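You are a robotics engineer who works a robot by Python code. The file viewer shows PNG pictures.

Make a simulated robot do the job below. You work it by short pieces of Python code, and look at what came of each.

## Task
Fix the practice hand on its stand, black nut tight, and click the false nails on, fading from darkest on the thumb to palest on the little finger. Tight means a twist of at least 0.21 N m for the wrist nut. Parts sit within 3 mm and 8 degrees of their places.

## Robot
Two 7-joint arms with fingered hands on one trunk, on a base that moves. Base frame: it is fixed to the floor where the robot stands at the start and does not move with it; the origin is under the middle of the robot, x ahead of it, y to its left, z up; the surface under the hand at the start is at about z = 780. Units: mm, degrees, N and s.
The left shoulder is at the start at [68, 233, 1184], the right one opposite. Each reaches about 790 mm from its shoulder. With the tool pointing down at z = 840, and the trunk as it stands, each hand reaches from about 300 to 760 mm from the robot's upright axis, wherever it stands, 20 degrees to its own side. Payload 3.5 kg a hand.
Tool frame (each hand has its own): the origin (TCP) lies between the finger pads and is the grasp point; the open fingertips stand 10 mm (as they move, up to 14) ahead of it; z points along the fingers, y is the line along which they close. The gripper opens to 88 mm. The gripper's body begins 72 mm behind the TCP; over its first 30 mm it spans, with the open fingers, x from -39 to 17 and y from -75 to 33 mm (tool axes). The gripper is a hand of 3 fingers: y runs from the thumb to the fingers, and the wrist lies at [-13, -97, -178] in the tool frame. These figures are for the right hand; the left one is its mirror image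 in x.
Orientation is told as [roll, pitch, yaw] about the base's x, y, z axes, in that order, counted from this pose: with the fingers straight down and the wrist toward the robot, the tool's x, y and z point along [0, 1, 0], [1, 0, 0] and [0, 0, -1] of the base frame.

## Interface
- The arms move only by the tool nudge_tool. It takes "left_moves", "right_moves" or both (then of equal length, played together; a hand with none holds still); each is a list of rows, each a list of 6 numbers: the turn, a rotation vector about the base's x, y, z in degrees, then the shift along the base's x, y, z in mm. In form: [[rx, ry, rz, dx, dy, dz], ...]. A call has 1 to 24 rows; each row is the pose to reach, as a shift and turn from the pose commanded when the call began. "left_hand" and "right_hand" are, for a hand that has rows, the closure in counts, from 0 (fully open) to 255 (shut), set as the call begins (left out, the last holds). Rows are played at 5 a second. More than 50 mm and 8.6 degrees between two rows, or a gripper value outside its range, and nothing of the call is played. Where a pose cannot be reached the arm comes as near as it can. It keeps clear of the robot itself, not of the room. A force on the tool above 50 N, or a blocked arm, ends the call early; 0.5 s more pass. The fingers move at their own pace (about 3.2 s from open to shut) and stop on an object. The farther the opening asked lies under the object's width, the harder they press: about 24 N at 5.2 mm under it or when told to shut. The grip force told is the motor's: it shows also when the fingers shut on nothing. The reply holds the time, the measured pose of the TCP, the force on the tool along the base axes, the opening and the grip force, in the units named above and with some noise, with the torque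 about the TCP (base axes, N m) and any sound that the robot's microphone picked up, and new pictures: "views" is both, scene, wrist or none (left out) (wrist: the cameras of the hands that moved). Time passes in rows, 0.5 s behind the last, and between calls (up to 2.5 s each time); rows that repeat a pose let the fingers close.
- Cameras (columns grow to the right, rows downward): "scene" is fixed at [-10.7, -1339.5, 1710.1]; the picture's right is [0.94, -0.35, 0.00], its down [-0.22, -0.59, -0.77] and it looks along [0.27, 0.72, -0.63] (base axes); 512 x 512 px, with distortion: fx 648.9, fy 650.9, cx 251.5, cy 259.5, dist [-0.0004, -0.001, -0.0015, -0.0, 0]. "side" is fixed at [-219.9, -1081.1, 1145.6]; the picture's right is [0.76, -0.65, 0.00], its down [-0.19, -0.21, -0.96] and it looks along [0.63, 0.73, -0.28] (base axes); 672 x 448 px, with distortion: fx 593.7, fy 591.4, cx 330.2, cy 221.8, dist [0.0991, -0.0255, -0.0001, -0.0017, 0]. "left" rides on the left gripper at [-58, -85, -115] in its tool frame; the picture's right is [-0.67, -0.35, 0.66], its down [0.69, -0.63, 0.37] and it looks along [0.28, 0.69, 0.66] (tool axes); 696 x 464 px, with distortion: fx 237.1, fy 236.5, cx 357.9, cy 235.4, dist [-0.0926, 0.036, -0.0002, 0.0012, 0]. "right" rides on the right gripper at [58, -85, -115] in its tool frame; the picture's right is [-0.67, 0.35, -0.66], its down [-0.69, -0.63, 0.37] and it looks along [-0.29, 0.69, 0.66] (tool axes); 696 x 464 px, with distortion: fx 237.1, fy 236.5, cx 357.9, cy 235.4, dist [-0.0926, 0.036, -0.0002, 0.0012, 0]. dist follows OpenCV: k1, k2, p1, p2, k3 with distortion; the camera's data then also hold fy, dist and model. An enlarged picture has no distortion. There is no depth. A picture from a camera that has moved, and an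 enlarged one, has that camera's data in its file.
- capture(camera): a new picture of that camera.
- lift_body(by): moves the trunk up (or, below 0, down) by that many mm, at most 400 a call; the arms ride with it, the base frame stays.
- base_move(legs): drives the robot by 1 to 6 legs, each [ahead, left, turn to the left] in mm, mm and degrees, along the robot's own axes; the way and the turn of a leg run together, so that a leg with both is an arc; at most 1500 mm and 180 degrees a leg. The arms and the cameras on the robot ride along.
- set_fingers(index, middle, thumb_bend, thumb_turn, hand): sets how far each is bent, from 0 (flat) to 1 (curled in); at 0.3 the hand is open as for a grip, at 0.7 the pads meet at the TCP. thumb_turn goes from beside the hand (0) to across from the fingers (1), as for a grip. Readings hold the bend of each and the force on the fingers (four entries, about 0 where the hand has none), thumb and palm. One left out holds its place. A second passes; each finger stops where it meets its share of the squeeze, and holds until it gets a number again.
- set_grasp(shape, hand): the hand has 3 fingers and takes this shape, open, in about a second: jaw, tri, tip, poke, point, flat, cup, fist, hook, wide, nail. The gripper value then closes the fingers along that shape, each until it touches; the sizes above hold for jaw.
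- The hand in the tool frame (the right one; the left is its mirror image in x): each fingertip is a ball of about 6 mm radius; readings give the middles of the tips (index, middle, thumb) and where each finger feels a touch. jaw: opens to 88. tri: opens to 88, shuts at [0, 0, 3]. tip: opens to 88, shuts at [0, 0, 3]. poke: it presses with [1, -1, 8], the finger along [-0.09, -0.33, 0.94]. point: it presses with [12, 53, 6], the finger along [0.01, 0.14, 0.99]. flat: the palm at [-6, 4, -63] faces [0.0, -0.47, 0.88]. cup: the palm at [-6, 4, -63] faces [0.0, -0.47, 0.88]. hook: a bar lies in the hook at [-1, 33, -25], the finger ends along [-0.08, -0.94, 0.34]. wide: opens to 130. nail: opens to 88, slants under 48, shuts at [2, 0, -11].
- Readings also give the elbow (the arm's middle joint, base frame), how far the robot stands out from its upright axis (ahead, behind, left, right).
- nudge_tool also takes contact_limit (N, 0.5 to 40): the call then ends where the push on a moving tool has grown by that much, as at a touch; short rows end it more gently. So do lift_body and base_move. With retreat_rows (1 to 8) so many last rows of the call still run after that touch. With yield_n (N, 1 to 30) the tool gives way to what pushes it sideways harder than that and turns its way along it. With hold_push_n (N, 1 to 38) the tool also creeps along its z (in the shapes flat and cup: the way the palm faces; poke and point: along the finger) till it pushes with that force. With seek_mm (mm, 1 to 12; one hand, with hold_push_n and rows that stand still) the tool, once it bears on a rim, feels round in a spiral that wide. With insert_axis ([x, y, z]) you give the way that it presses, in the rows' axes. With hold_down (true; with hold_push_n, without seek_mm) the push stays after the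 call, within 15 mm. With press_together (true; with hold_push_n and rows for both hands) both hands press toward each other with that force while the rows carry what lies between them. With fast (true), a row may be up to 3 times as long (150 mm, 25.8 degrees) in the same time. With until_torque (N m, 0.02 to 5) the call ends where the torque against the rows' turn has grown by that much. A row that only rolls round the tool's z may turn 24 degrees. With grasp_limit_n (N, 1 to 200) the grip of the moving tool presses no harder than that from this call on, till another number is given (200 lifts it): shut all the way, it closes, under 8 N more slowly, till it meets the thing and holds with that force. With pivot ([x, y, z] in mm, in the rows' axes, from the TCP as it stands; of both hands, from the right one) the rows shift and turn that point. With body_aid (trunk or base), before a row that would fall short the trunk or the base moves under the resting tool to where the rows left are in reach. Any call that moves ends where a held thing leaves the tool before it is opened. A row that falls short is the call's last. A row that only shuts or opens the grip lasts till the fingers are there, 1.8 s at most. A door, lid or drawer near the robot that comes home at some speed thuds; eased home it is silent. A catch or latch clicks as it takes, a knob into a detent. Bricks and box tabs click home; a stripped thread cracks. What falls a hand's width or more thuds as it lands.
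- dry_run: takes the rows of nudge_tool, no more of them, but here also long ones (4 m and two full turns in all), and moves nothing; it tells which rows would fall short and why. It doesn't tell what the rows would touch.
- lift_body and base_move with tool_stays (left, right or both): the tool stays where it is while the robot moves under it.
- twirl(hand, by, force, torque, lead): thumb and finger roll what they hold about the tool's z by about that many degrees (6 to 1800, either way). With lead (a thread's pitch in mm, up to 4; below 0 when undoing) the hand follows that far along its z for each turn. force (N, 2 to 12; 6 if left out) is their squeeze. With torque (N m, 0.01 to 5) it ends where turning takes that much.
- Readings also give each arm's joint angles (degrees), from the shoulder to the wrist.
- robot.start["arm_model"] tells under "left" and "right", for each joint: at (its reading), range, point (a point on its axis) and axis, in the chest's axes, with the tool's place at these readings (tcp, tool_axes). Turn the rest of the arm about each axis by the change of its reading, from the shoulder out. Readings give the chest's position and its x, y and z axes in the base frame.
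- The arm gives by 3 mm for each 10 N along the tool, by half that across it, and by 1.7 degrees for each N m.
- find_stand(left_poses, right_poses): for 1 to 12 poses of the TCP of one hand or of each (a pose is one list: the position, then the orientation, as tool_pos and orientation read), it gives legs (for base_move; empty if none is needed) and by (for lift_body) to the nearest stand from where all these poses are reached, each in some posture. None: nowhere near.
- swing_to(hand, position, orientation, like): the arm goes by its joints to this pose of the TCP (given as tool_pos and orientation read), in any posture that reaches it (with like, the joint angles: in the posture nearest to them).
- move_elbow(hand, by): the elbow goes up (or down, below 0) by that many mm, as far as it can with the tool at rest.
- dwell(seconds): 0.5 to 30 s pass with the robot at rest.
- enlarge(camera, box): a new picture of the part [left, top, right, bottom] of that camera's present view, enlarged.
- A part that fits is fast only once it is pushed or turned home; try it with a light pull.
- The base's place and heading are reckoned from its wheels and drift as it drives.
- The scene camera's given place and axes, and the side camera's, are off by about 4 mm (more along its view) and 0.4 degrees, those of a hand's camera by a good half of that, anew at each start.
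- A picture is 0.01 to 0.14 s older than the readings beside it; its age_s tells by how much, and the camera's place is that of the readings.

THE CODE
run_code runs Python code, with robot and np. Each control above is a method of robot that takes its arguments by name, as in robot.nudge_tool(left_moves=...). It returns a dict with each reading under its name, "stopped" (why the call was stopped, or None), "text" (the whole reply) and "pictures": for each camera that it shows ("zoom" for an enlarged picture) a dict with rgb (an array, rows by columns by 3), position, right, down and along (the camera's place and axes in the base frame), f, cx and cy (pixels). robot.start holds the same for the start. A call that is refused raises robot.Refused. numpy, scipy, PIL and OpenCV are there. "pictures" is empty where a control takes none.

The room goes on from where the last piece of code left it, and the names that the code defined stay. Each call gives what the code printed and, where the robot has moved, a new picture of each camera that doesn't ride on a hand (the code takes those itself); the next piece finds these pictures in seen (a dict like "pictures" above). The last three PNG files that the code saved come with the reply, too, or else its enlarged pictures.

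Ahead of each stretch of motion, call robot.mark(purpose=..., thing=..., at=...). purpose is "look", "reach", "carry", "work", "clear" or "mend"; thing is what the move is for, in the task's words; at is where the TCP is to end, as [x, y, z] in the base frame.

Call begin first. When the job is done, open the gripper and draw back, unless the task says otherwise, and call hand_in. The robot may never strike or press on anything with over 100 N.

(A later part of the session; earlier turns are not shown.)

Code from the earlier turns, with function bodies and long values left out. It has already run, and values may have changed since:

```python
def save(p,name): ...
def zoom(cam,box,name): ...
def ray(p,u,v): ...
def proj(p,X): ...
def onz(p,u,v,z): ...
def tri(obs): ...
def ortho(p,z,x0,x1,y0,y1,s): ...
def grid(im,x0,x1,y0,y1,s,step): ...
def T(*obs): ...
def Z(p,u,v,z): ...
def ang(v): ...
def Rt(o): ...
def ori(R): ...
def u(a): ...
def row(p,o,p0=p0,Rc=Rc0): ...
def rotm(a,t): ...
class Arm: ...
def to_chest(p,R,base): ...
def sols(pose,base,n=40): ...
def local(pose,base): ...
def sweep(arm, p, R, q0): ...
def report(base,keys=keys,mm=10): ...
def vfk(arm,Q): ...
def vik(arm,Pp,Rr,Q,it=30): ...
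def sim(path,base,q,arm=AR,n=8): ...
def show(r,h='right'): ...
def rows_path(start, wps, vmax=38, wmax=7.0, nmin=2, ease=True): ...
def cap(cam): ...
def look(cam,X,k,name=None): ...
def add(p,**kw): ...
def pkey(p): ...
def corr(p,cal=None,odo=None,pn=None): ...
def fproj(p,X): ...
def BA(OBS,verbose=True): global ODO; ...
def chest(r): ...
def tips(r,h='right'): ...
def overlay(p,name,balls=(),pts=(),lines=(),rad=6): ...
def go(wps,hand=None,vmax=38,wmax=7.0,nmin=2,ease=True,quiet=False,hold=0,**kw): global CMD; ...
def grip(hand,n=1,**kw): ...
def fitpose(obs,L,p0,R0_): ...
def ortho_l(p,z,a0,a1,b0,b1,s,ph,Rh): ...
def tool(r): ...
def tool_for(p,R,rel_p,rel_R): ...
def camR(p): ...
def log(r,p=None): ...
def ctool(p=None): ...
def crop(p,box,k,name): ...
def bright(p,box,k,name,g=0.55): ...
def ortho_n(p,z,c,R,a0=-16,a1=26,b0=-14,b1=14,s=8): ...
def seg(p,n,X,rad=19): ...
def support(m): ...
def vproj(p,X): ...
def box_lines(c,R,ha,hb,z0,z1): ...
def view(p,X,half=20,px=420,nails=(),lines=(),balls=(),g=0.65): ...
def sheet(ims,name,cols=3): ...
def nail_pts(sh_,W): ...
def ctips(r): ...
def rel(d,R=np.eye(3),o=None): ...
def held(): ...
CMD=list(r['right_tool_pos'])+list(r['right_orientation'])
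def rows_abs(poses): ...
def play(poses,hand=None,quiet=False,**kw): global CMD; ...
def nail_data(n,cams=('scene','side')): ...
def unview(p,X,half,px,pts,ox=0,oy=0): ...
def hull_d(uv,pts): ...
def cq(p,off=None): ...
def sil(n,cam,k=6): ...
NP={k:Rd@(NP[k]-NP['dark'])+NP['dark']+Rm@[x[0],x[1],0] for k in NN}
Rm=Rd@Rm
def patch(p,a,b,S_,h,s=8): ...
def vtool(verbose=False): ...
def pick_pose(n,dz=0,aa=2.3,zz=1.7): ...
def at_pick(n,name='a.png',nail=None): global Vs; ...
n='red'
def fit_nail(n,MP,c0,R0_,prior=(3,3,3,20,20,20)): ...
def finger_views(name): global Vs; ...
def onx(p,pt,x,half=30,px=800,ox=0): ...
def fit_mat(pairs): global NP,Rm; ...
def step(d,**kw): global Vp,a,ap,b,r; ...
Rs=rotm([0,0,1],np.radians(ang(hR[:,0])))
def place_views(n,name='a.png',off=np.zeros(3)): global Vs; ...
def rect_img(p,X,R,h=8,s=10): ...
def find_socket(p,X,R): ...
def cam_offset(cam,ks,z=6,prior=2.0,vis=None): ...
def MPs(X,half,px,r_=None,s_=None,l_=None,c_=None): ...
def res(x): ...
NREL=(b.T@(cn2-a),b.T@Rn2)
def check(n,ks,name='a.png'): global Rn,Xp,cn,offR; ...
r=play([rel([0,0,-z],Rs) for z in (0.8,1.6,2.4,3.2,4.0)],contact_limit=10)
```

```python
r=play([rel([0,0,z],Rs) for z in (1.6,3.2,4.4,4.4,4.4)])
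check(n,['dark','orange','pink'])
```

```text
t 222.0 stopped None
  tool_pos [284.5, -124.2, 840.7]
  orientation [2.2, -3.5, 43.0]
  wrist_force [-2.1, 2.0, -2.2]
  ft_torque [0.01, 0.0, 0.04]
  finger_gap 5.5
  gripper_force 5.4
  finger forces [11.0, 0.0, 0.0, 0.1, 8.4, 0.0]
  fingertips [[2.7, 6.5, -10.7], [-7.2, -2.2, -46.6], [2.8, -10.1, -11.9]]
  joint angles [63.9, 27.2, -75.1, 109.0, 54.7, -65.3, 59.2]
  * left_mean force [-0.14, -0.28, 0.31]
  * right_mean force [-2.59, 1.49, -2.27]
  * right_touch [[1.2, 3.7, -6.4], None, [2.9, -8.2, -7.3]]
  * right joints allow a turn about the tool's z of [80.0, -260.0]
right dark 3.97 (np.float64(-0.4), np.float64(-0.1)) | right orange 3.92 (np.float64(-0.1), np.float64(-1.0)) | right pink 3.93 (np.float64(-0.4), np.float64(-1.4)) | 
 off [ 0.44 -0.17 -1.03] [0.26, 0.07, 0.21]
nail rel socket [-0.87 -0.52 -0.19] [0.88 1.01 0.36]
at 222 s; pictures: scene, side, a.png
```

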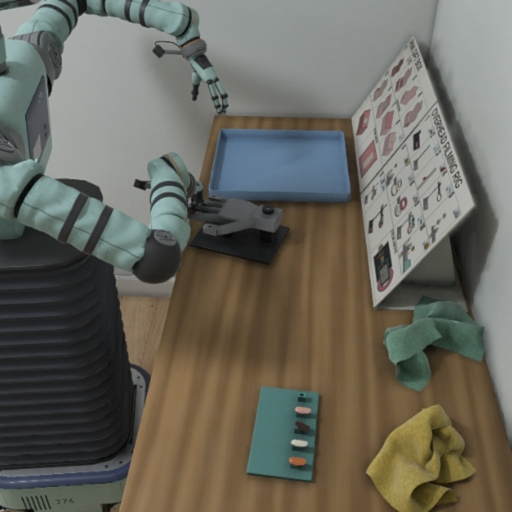

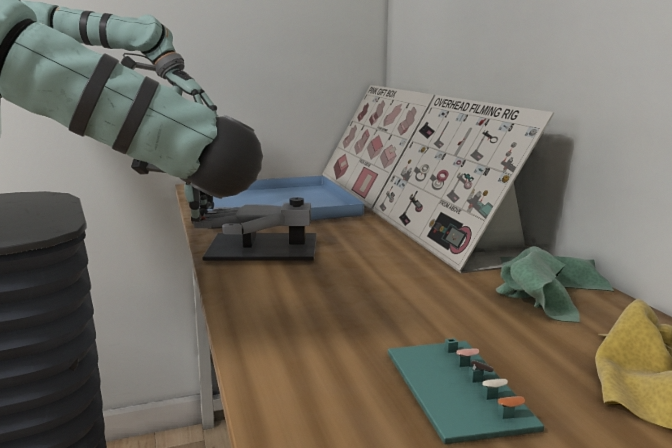

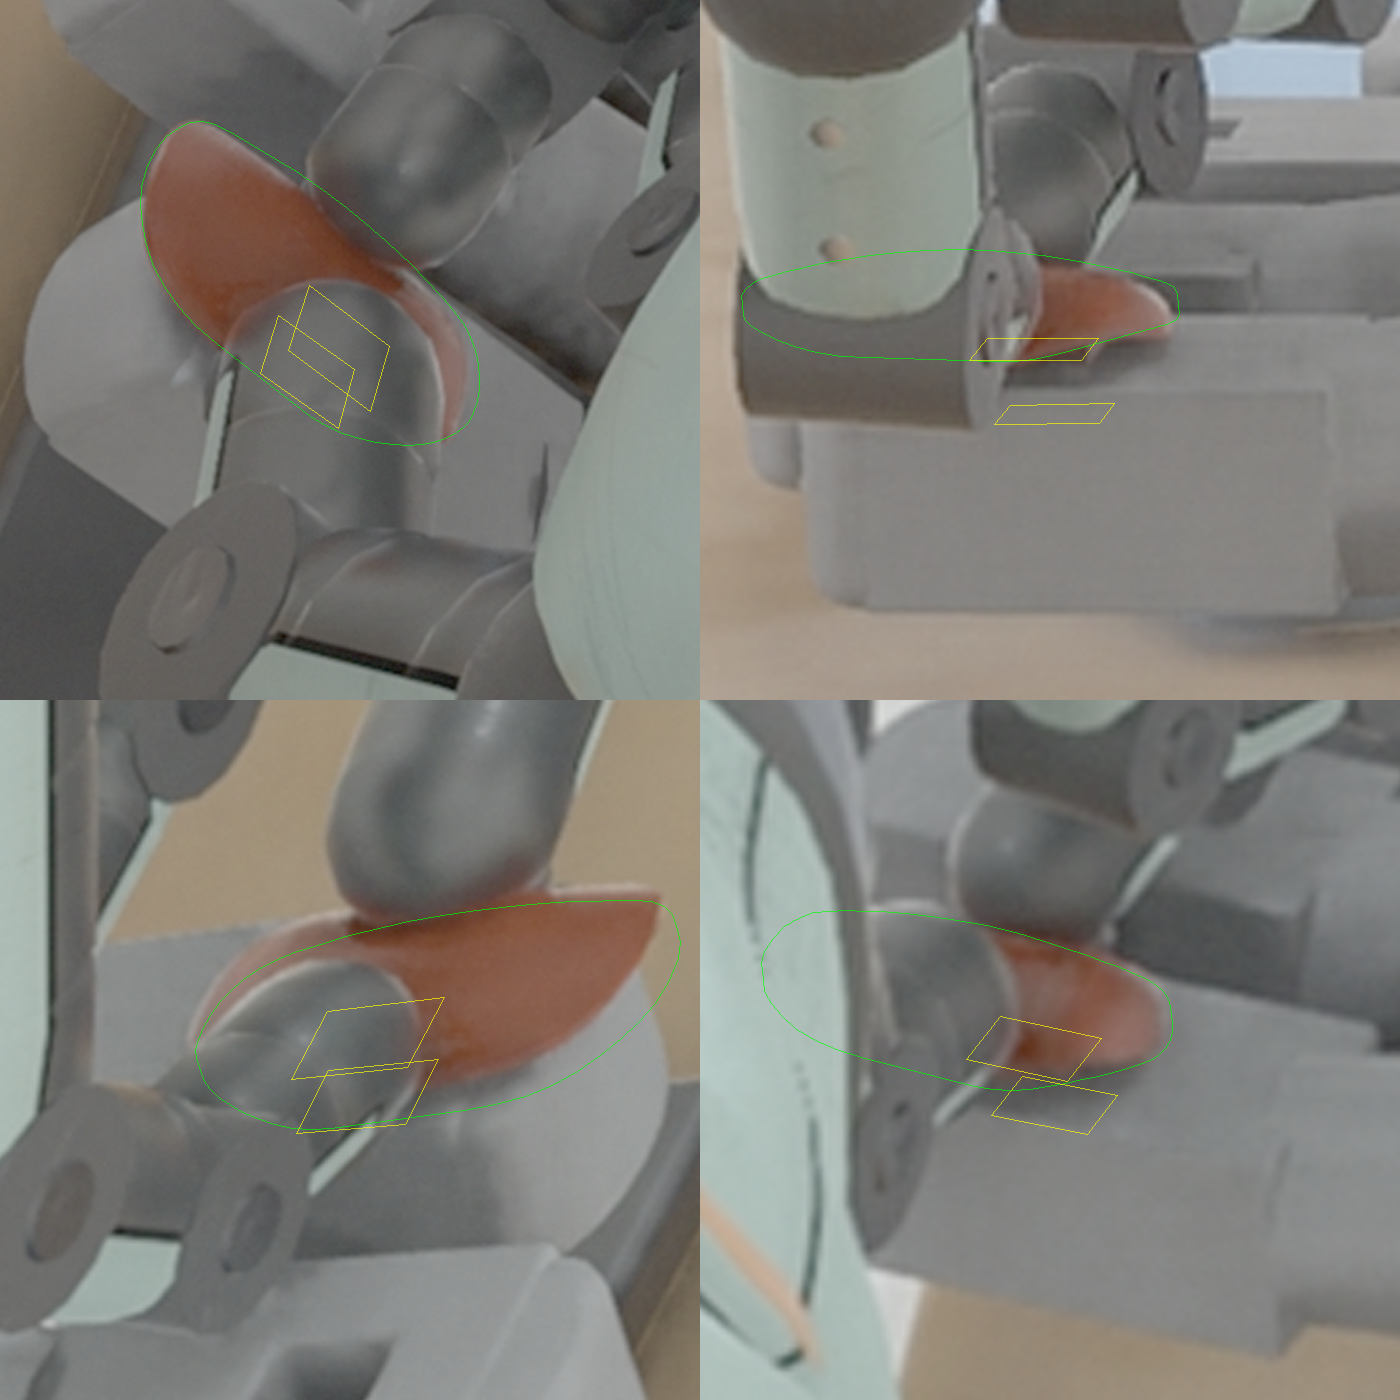

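```python
DONE=['red']; NREL_red=NREL
robot.mark(purpose='clear',thing='red false nail',at=[283,-135,868])
c0=rel([0,0,-0.8]); r=play([c0,c0,c0],hand=204,quiet=True); print(r['right_finger_gap'],r['right_finger forces'],r.get('heard'))
if max(r['right_finger forces'])<1.5 and r['right_finger_gap']>15:
    n='dark'; PO=[0.2,-1.8,ang(Rm[:,0])-90]
    BIAS=np.array([0.4,-0.6,1.2])
    def mat_pose(n,d): return np.array(list(NP[n]+Rm@np.array(d,float)-BIAS)+PO)
    tg=mat_pose(n,[-3.7,0,14])
    c=np.array(CMD)
    wps=[c+[0,-3,24,0,0,-3],[288,-260,882,0.2,-1.8,8],[295,-500,868,0.2,-1.8,-60],tg+[3,18,18,0,0,5],tg]
    robot.mark(purpose='mend',thing='dark brown false nail',at=[float(v) for v in mat_pose(n,[-3.7,0,1])[:3]])
    r=go(wps,hand=240,vmax=38,wmax=7.9,grasp_limit_n=9); log(r)
    a,b,e=at_pick(n); print('TCP',(a-NP[n])@Rm)
    S4=look('left',[315,-135,845],5,'b.png')
```

```text
19.7 [0.0, 0.0, 0.0, 0.0, 0.1, 0.0] None
t 228.5 stopped None
  tool_pos [288.1, -731.2, 813.6]
  orientation [0.3, -1.8, -118.4]
  wrist_force [0.7, -0.1, 0.1]
  ft_torque [0.01, -0.03, 0.01]
  finger_gap 5.7
  gripper_force 0.0
  finger forces [0.0, 0.1, 0.0, 0.1, 0.0, 0.0]
  fingertips [[2.8, 8.4, -8.6], [-6.8, -3.2, -39.0], [1.6, -9.2, -11.6]]
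  joint angles [55.8, 50.8, -52.0, 55.8, 76.5, -115.8, 156.1]
  * right joints allow a turn about the tool's z of [20.0, -100.0]
tcp [ 288.43 -730.77  814.2 ] [   0.3    -1.91 -118.34] cmd [ 286.4 -728.   814.8    0.2   -1.8 -118.5] PINCH at [-1.22 -0.49  8.98]
TCP [-1.24 -1.09 12.2 ]
at 229 s; pictures: scene, side, a.png, b.png
```

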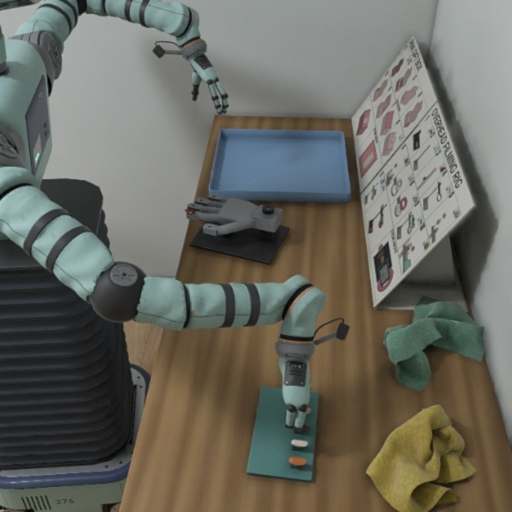

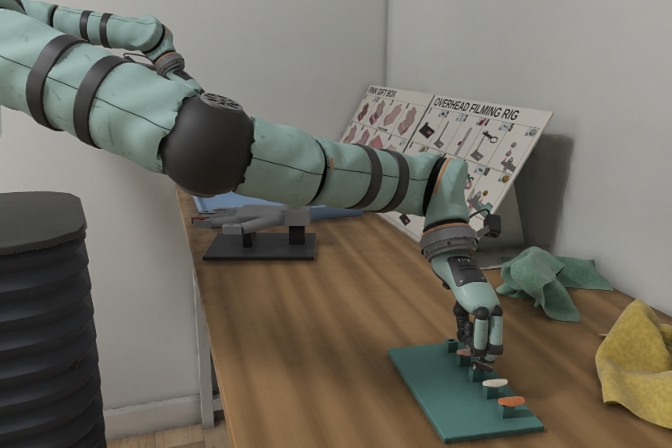

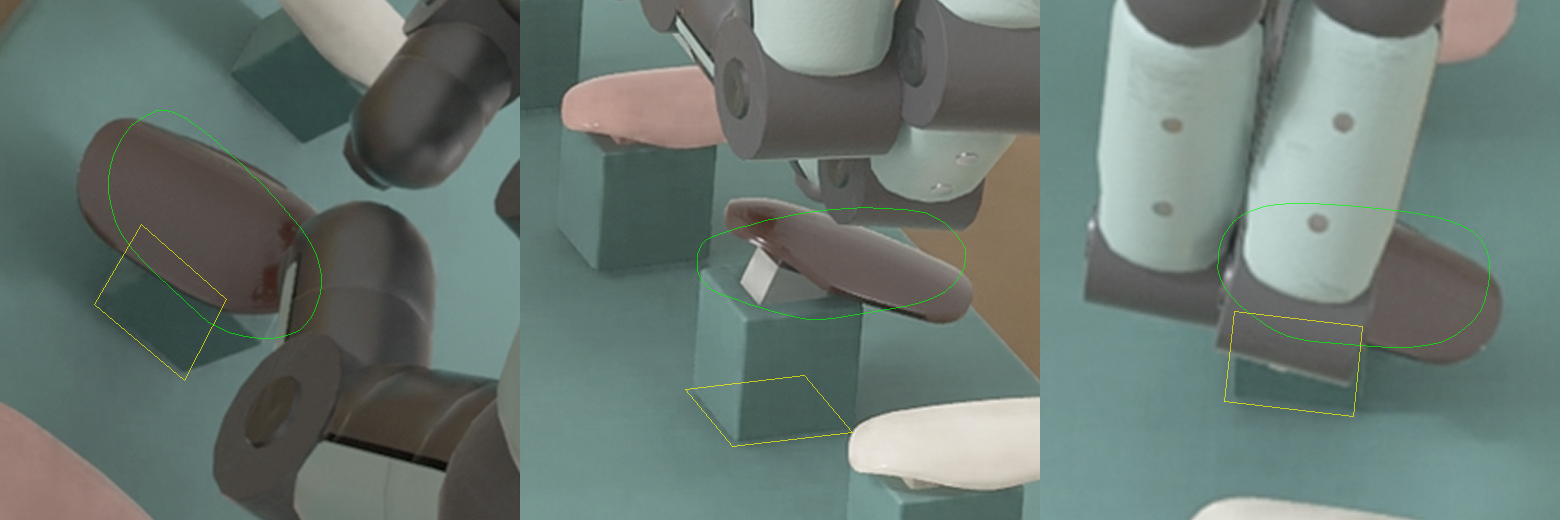

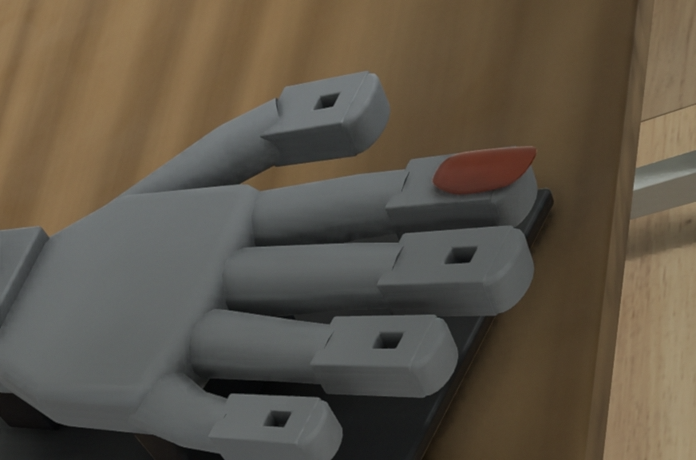

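```python
r=play([mat_pose(n,[-4.0,3.5,13]),mat_pose(n,[-4.3,6.5,11.5])]+[mat_pose(n,[-4.3,6.5,z]) for z in (10,8.5,7.5,6.5,5.5)],contact_limit=2.5)
a,b,e=at_pick(n); print('TCP',(a-NP[n])@Rm)
```

```text
t 231.0 stopped None
  tool_pos [288.7, -722.8, 806.0]
  orientation [0.2, -1.8, -118.4]
  wrist_force [0.8, -0.4, -0.4]
  ft_torque [-0.01, -0.02, -0.01]
  finger_gap 5.7
  gripper_force 0.0
  finger forces [0.0, 0.1, 0.1, 0.1, 0.0, 0.0]
  fingertips [[2.8, 8.4, -8.6], [-6.8, -3.2, -39.0], [1.6, -9.2, -11.6]]
  joint angles [55.5, 49.8, -52.2, 55.6, 76.1, -115.7, 156.9]
  * right joints allow a turn about the tool's z of [20.0, -100.0]
tcp [ 289.65 -723.41  806.69] [   0.26   -1.89 -118.37] cmd [ 289.  -722.   806.3    0.2   -1.8 -118.5] PINCH at [-3.66  6.55  1.47]
TCP [-3.68  5.96  4.69]
at 231 s; pictures: scene, side, a.png
```

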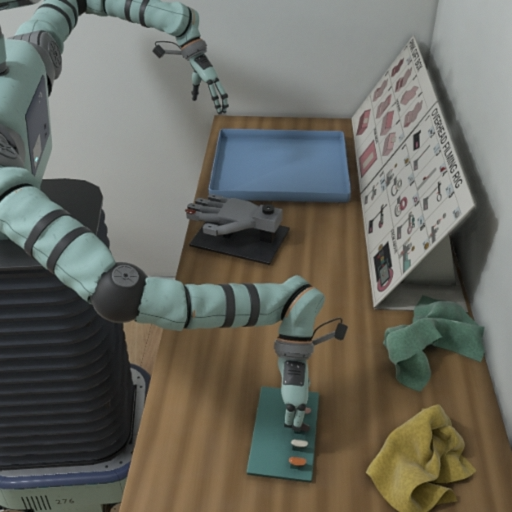

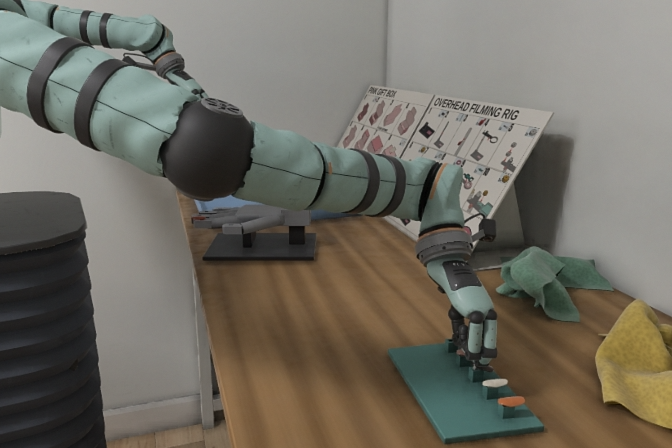

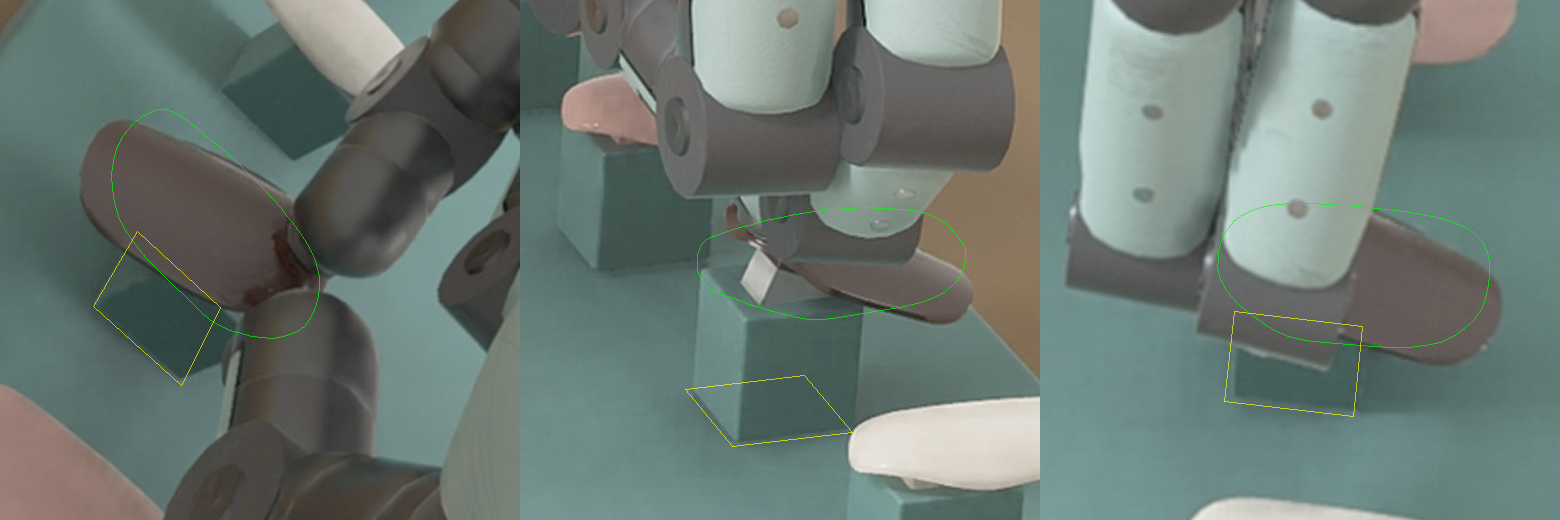

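```python
r=play([mat_pose(n,[-4.7,6.7,z]) for z in (4.7,3.9,3.0)],contact_limit=2.5)
a,b,e=at_pick(n); print('TCP',(a-NP[n])@Rm)
```

```text
t 232.2 stopped None
  tool_pos [290.8, -723.3, 804.4]
  orientation [0.2, -1.8, -118.4]
  wrist_force [-0.6, 0.4, 0.5]
  ft_torque [0.03, 0.0, -0.01]
  finger_gap 5.7
  gripper_force 0.1
  finger forces [0.0, 0.0, 0.0, 0.0, 0.0, 0.0]
  fingertips [[2.8, 8.4, -8.6], [-6.8, -3.2, -39.0], [1.6, -9.2, -11.6]]
  joint angles [55.5, 49.5, -52.3, 55.3, 75.8, -115.5, 156.9]
  * right joints allow a turn about the tool's z of [20.0, -100.0]
tcp [ 290.68 -722.78  804.47] [   0.29   -1.85 -118.33] cmd [ 288.7 -721.7  803.8    0.2   -1.8 -118.5] PINCH at [-3.05  7.61 -0.75]
TCP [-3.07  7.01  2.47]
at 232 s; pictures: scene, side, a.png
```

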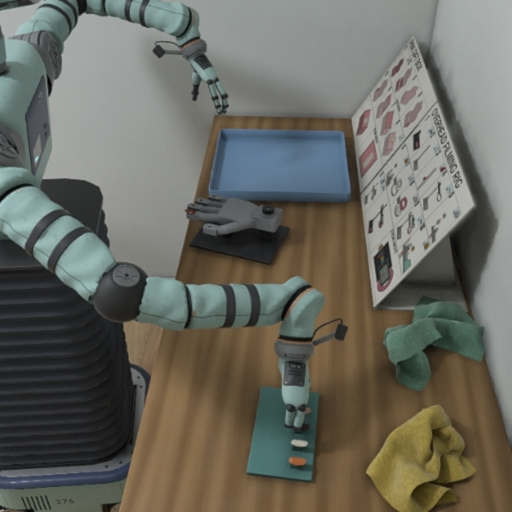

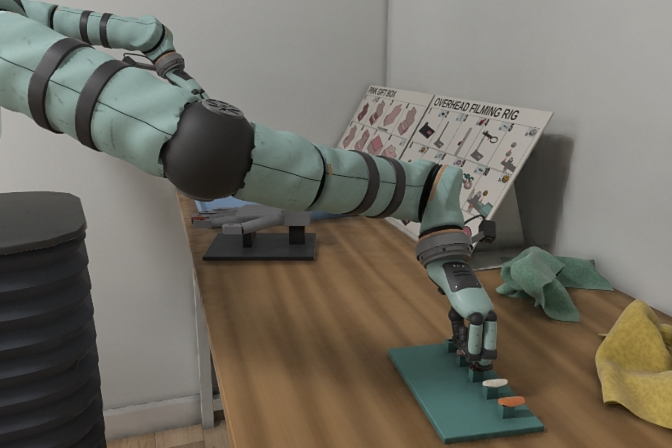

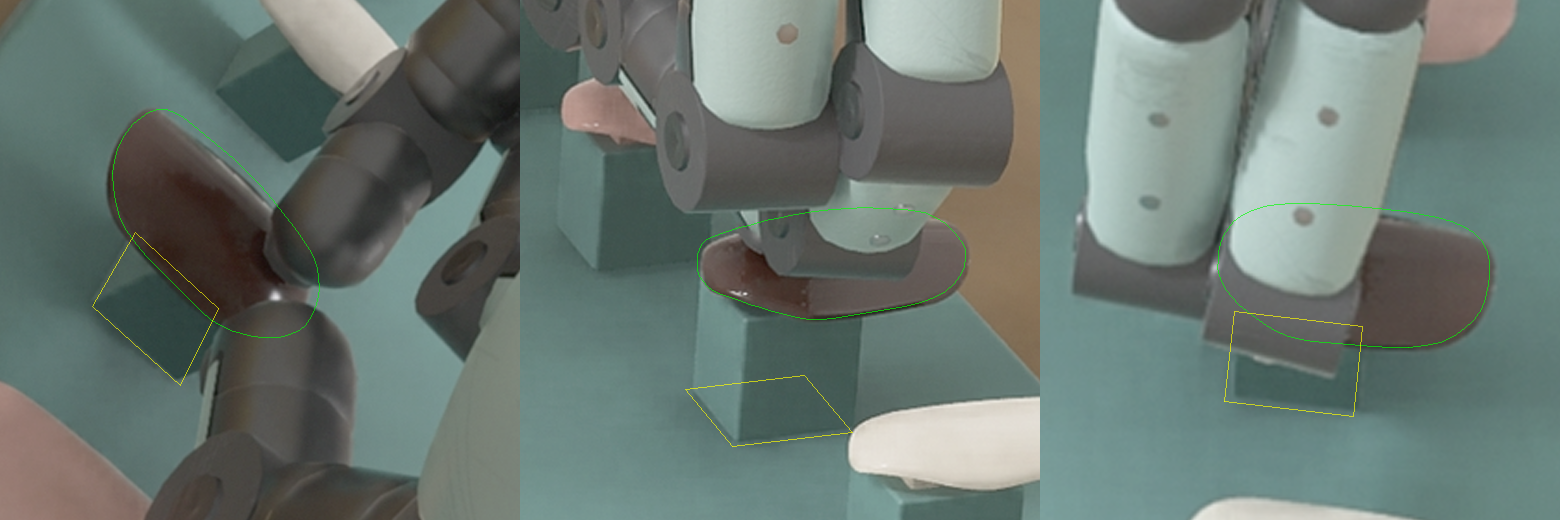

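```python
n='pink'; BIAS=np.array([1.0,-0.8,1.0])
robot.mark(purpose='reach',thing='pink false nail',at=[float(v) for v in mat_pose(n,[1.7,-1.4,-6.5])[:3]])
r=go([rel([1,2,5],Rm),mat_pose(n,[1.2,-8,10]),mat_pose(n,[1.7,-1.4,6])],hand=204,vmax=8,quiet=True)
r=go(mat_pose(n,[1.7,-1.4,-6.6]),vmax=3.5,contact_limit=4); a,b,e=at_pick(n); print('TCP',(a-NP[n])@Rm)
```

```text
t 234.9 stopped None
  tool_pos [306.9, -702.1, 795.1]
  orientation [0.2, -1.9, -118.3]
  wrist_force [0.3, 0.7, 2.6]
  ft_torque [-0.09, 0.03, 0.01]
  finger_gap 17.0
  gripper_force 0.1
  finger forces [2.9, 0.0, 0.0, 0.0, 0.0, 0.0]
  fingertips [[1.7, 14.8, -10.3], [-6.8, -3.2, -39.0], [1.9, -15.6, -12.2]]
  joint angles [57.2, 45.1, -52.9, 51.3, 74.4, -115.5, 157.7]
  * right_touch [[-0.5, 30.2, -10.1], None, None]
  * right joints allow a turn about the tool's z of [20.0, -100.0]
tcp [ 306.14 -702.6   796.51] [   0.3    -1.96 -118.26] cmd [ 306.1 -701.8  794.4    0.2   -1.8 -118.5] PINCH at [ 0.84 -1.23 -8.71]
TCP [ 0.83 -1.82 -5.49]
at 235 s; pictures: scene, side, a.png
```

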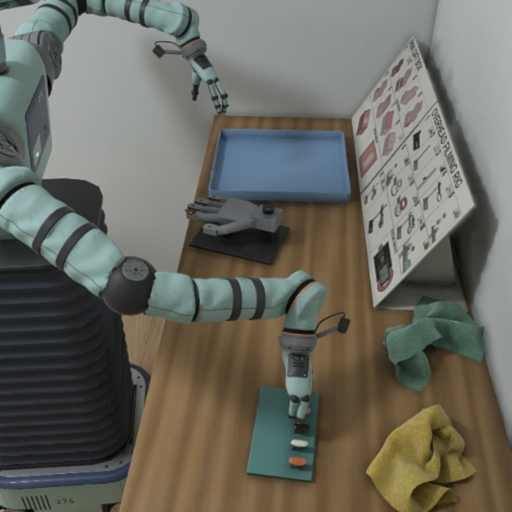

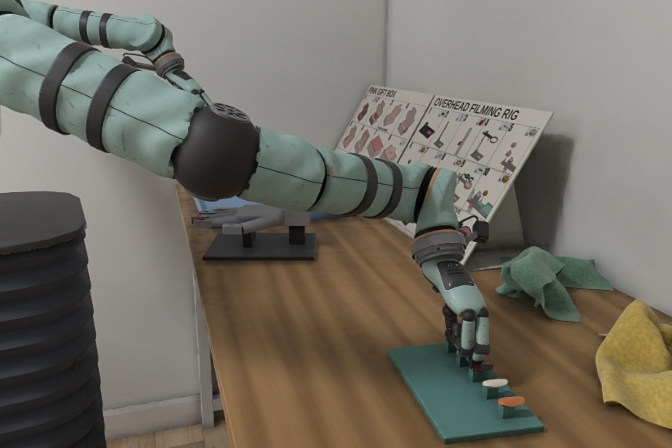

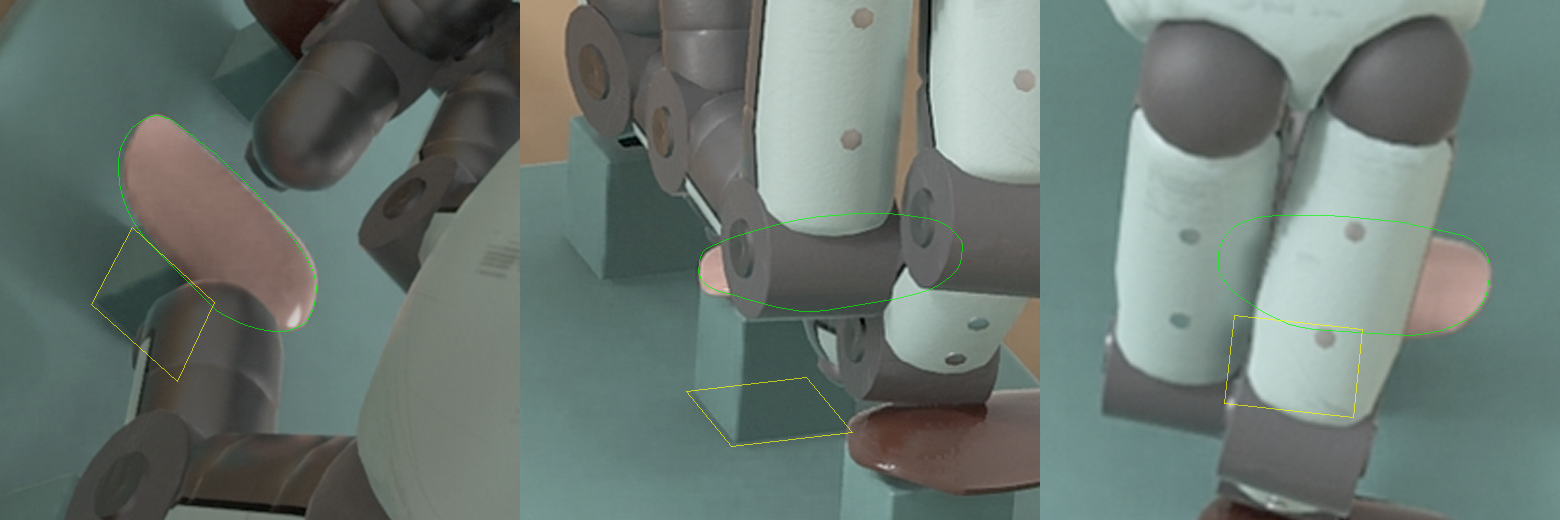

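```python
c1=rel([0.7,0.6,-0.7],Rm)
r=play([c1,c1],hand=255,grasp_limit_n=6); a,b,e=at_pick(n); print('TCP',(a-NP[n])@Rm)
```

```text
t 235.7 stopped None
  tool_pos [307.7, -703.4, 794.8]
  orientation [0.3, -1.8, -118.3]
  wrist_force [-0.5, -0.3, 0.7]
  ft_torque [0.0, -0.04, 0.0]
  finger_gap 12.0
  gripper_force 5.1
  finger forces [1.4, 0.1, 0.1, 0.0, 0.4, 0.1]
  fingertips [[3.1, 9.9, -10.8], [-7.4, -3.5, -39.7], [2.0, -13.1, -11.7]]
  joint angles [57.4, 44.8, -52.9, 50.7, 74.2, -115.0, 157.3]
  * right_touch [[2.8, 5.6, -8.9], None, [2.4, -5.9, -8.9]]
  * right joints allow a turn about the tool's z of [20.0, -100.0]
tcp [ 307.72 -702.46  794.92] [   0.22   -1.91 -118.44] cmd [ 307.  -701.6  793.7    0.2   -1.8 -118.5] PINCH at [  2.16  -0.36 -10.3 ]
TCP [ 2.15 -0.95 -7.08]
at 236 s; pictures: scene, side, a.png
```

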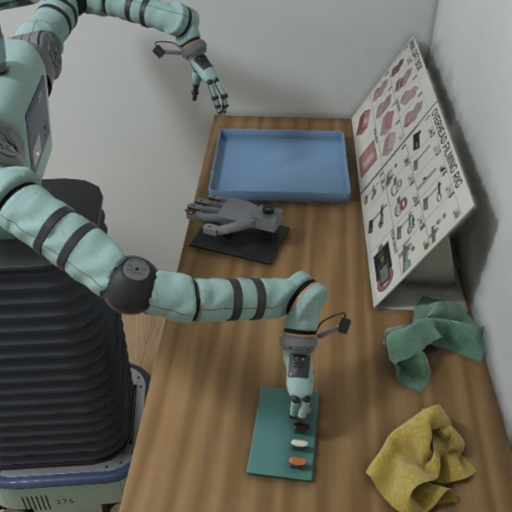

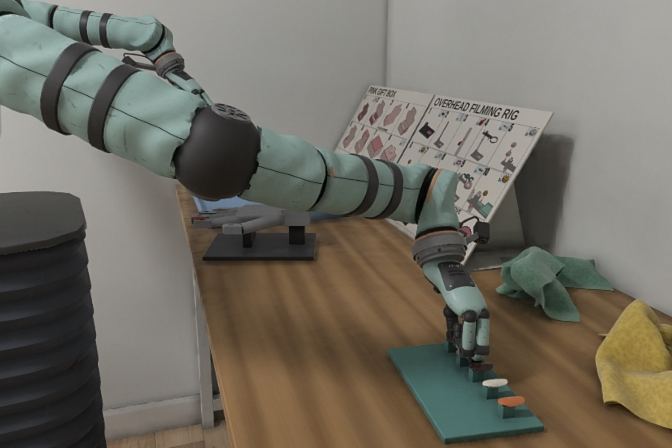

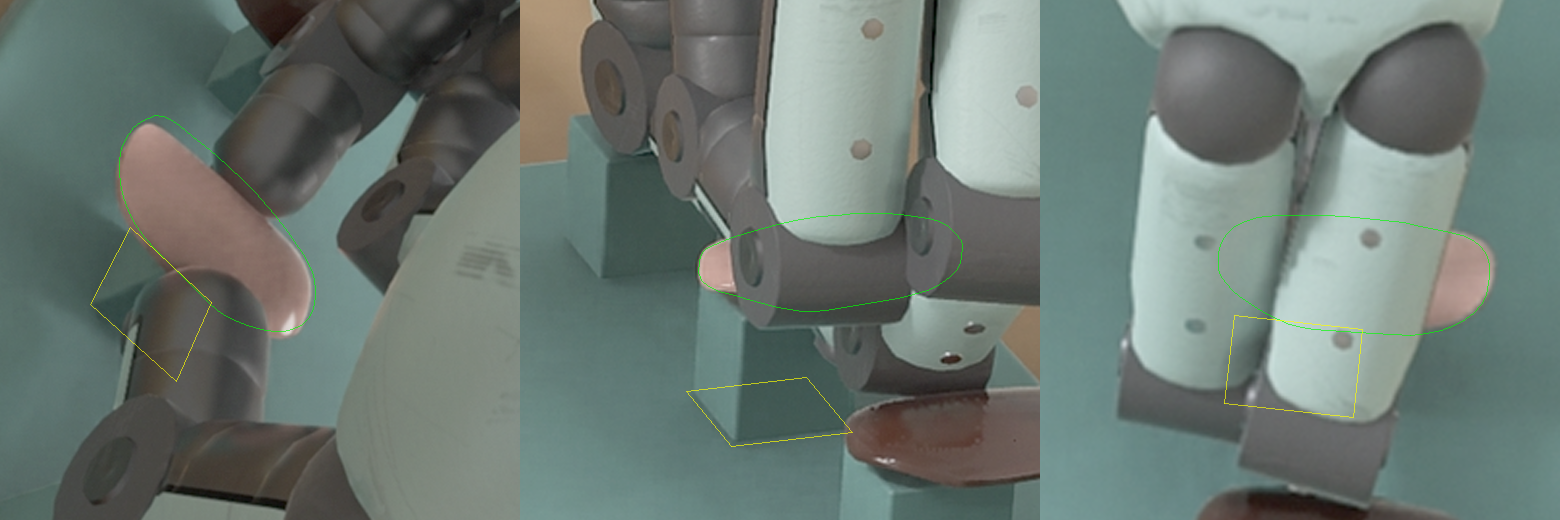

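```python
r=play([rel([0,-0.2,z],Rm) for z in (0.2,0.4,0.6,0.8)],hand=255,grasp_limit_n=7)
if min(r['right_finger forces'][0],r['right_finger forces'][4])<2.0: r=grip(255)
a,b,e=at_pick(n); print('TCP',(a-NP[n])@Rm)
```

```text
t 236.8 stopped None
  tool_pos [308.1, -702.5, 796.2]
  orientation [0.3, -1.8, -118.3]
  wrist_force [0.3, -2.5, 2.8]
  ft_torque [0.05, -0.02, -0.01]
  finger_gap 8.2
  gripper_force 4.8
  finger forces [4.5, 0.1, 0.0, 0.0, 3.0, 0.0]
  fingertips [[3.3, 7.9, -10.6], [-7.0, -2.3, -46.9], [2.5, -10.3, -12.6]]
  joint angles [57.3, 45.1, -52.8, 51.4, 74.5, -115.5, 157.6]
  * right_touch [[2.1, 4.2, -6.6], None, [2.3, -6.5, -8.4]]
  * right joints allow a turn about the tool's z of [20.0, -100.0]
tcp [ 307.14 -702.52  796.65] [   0.17   -1.84 -118.35] cmd [ 306.9 -701.8  794.5    0.2   -1.8 -118.5] PINCH at [ 1.68 -0.68 -8.57]
TCP [ 1.68 -1.28 -5.35]
at 237 s; pictures: scene, side, a.png
```

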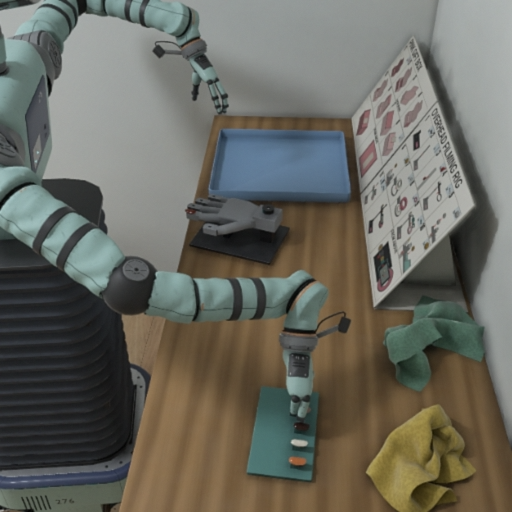

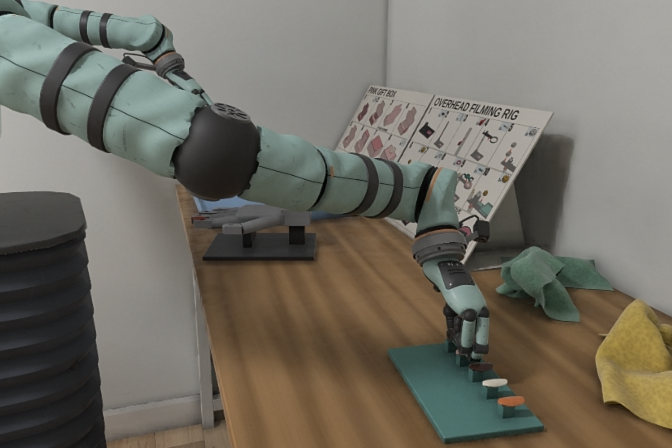

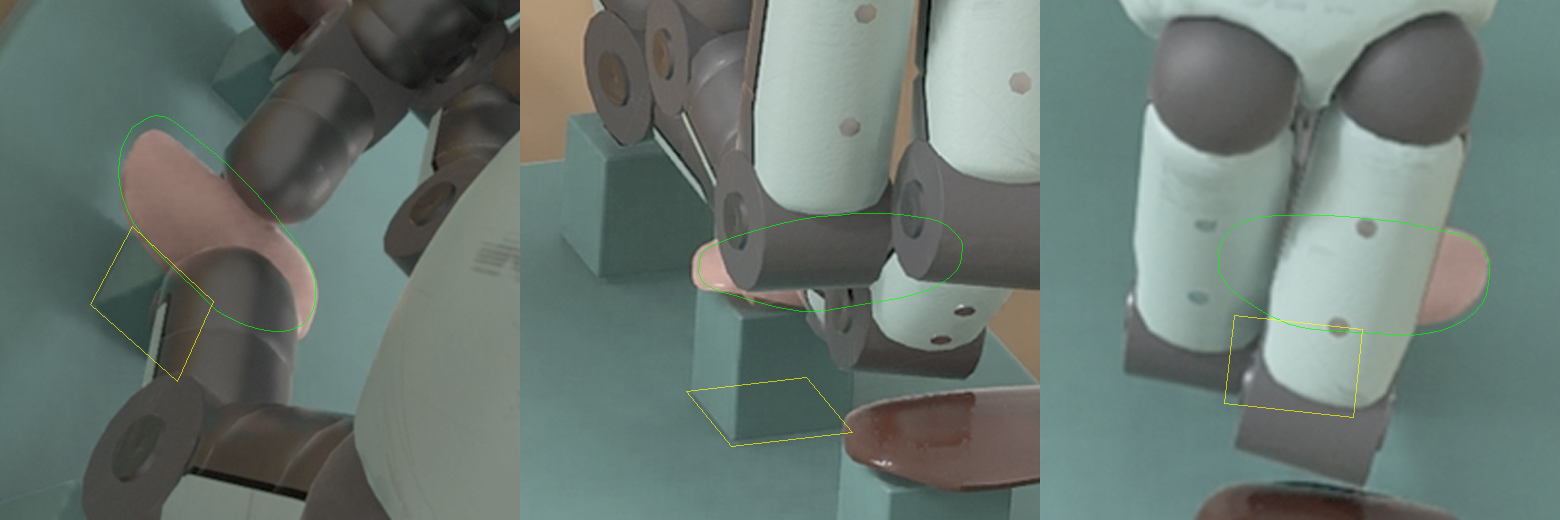

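```python
robot.mark(purpose='carry',thing='pink false nail',at=[316,-83,842])
r=play([rel([0,-0.1*z,z],Rm) for z in (0.6,1.2,1.9,2.7,3.6,4.6)]); a,b,e=at_pick(n); print('TCP',(a-NP[n])@Rm)
```

```text
t 238.3 stopped None
  tool_pos [307.7, -703.3, 799.6]
  orientation [0.3, -1.8, -118.3]
  wrist_force [0.5, 0.4, -0.3]
  ft_torque [0.01, 0.04, 0.04]
  finger_gap 5.5
  gripper_force 5.3
  finger forces [4.9, 0.0, 0.0, 0.0, 4.8, 0.0]
  fingertips [[2.8, 6.7, -9.6], [-7.0, -2.3, -46.9], [2.2, -10.9, -12.3]]
  joint angles [57.4, 45.3, -52.5, 51.6, 74.8, -116.0, 157.7]
  * right_touch [[1.8, 4.0, -5.6], None, [3.2, -6.9, -7.4]]
  * right joints allow a turn about the tool's z of [20.0, -100.0]
tcp [ 307.73 -703.34  799.86] [   0.19   -1.94 -118.25] cmd [ 306.7 -702.2  799.1    0.2   -1.8 -118.5] PINCH at [ 2.59 -1.12 -5.36]
TCP [ 2.58 -1.72 -2.14]
at 238 s; pictures: scene, side, a.png
```

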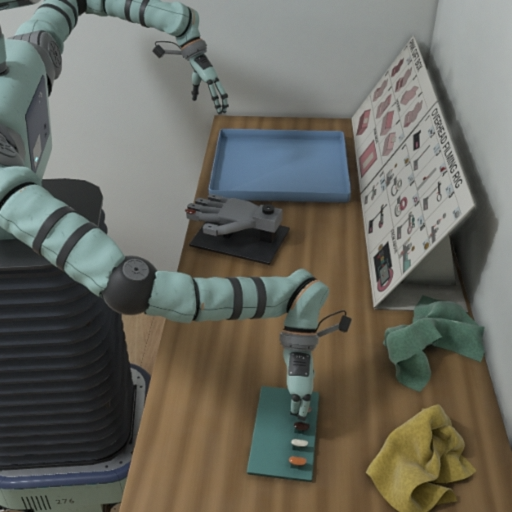

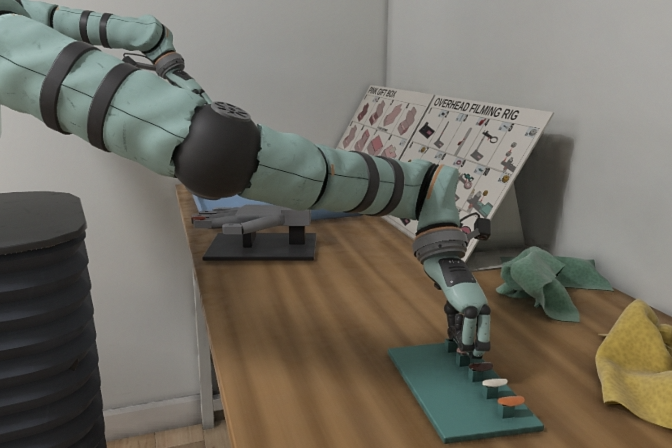

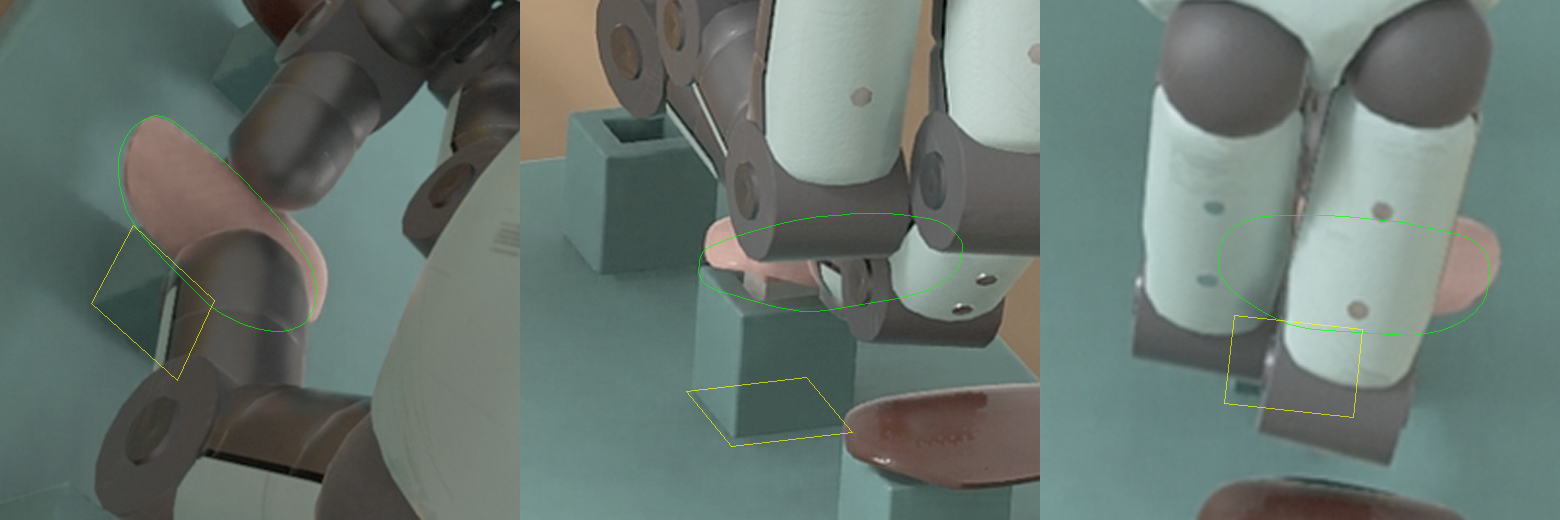

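```python
r=play([rel([0,0,z]) for z in (1.2,2.8,4.8,7,9)])
a,b,e=at_pick(n)
```

```text
t 239.8 stopped None
  tool_pos [308.1, -704.5, 807.8]
  orientation [0.3, -1.8, -118.3]
  wrist_force [-0.6, 0.5, -0.6]
  ft_torque [0.03, 0.03, -0.01]
  finger_gap 5.5
  gripper_force 5.2
  finger forces [4.8, 0.1, 0.0, 0.0, 4.8, 0.1]
  fingertips [[2.8, 6.7, -9.6], [-7.0, -2.3, -46.9], [2.2, -10.9, -12.3]]
  joint angles [58.5, 46.8, -54.2, 53.3, 77.5, -117.3, 159.0]
  * right_touch [[1.9, 3.3, -5.8], None, [3.2, -7.8, -7.3]]
  * right joints allow a turn about the tool's z of [20.0, -100.0]
tcp [ 308.21 -703.68  809.05] [   0.19   -2.01 -118.39] cmd [ 306.7 -702.2  808.1    0.2   -1.8 -118.5] PINCH at [ 3.17 -1.2   3.82]
at 240 s; pictures: scene, side, a.png
```

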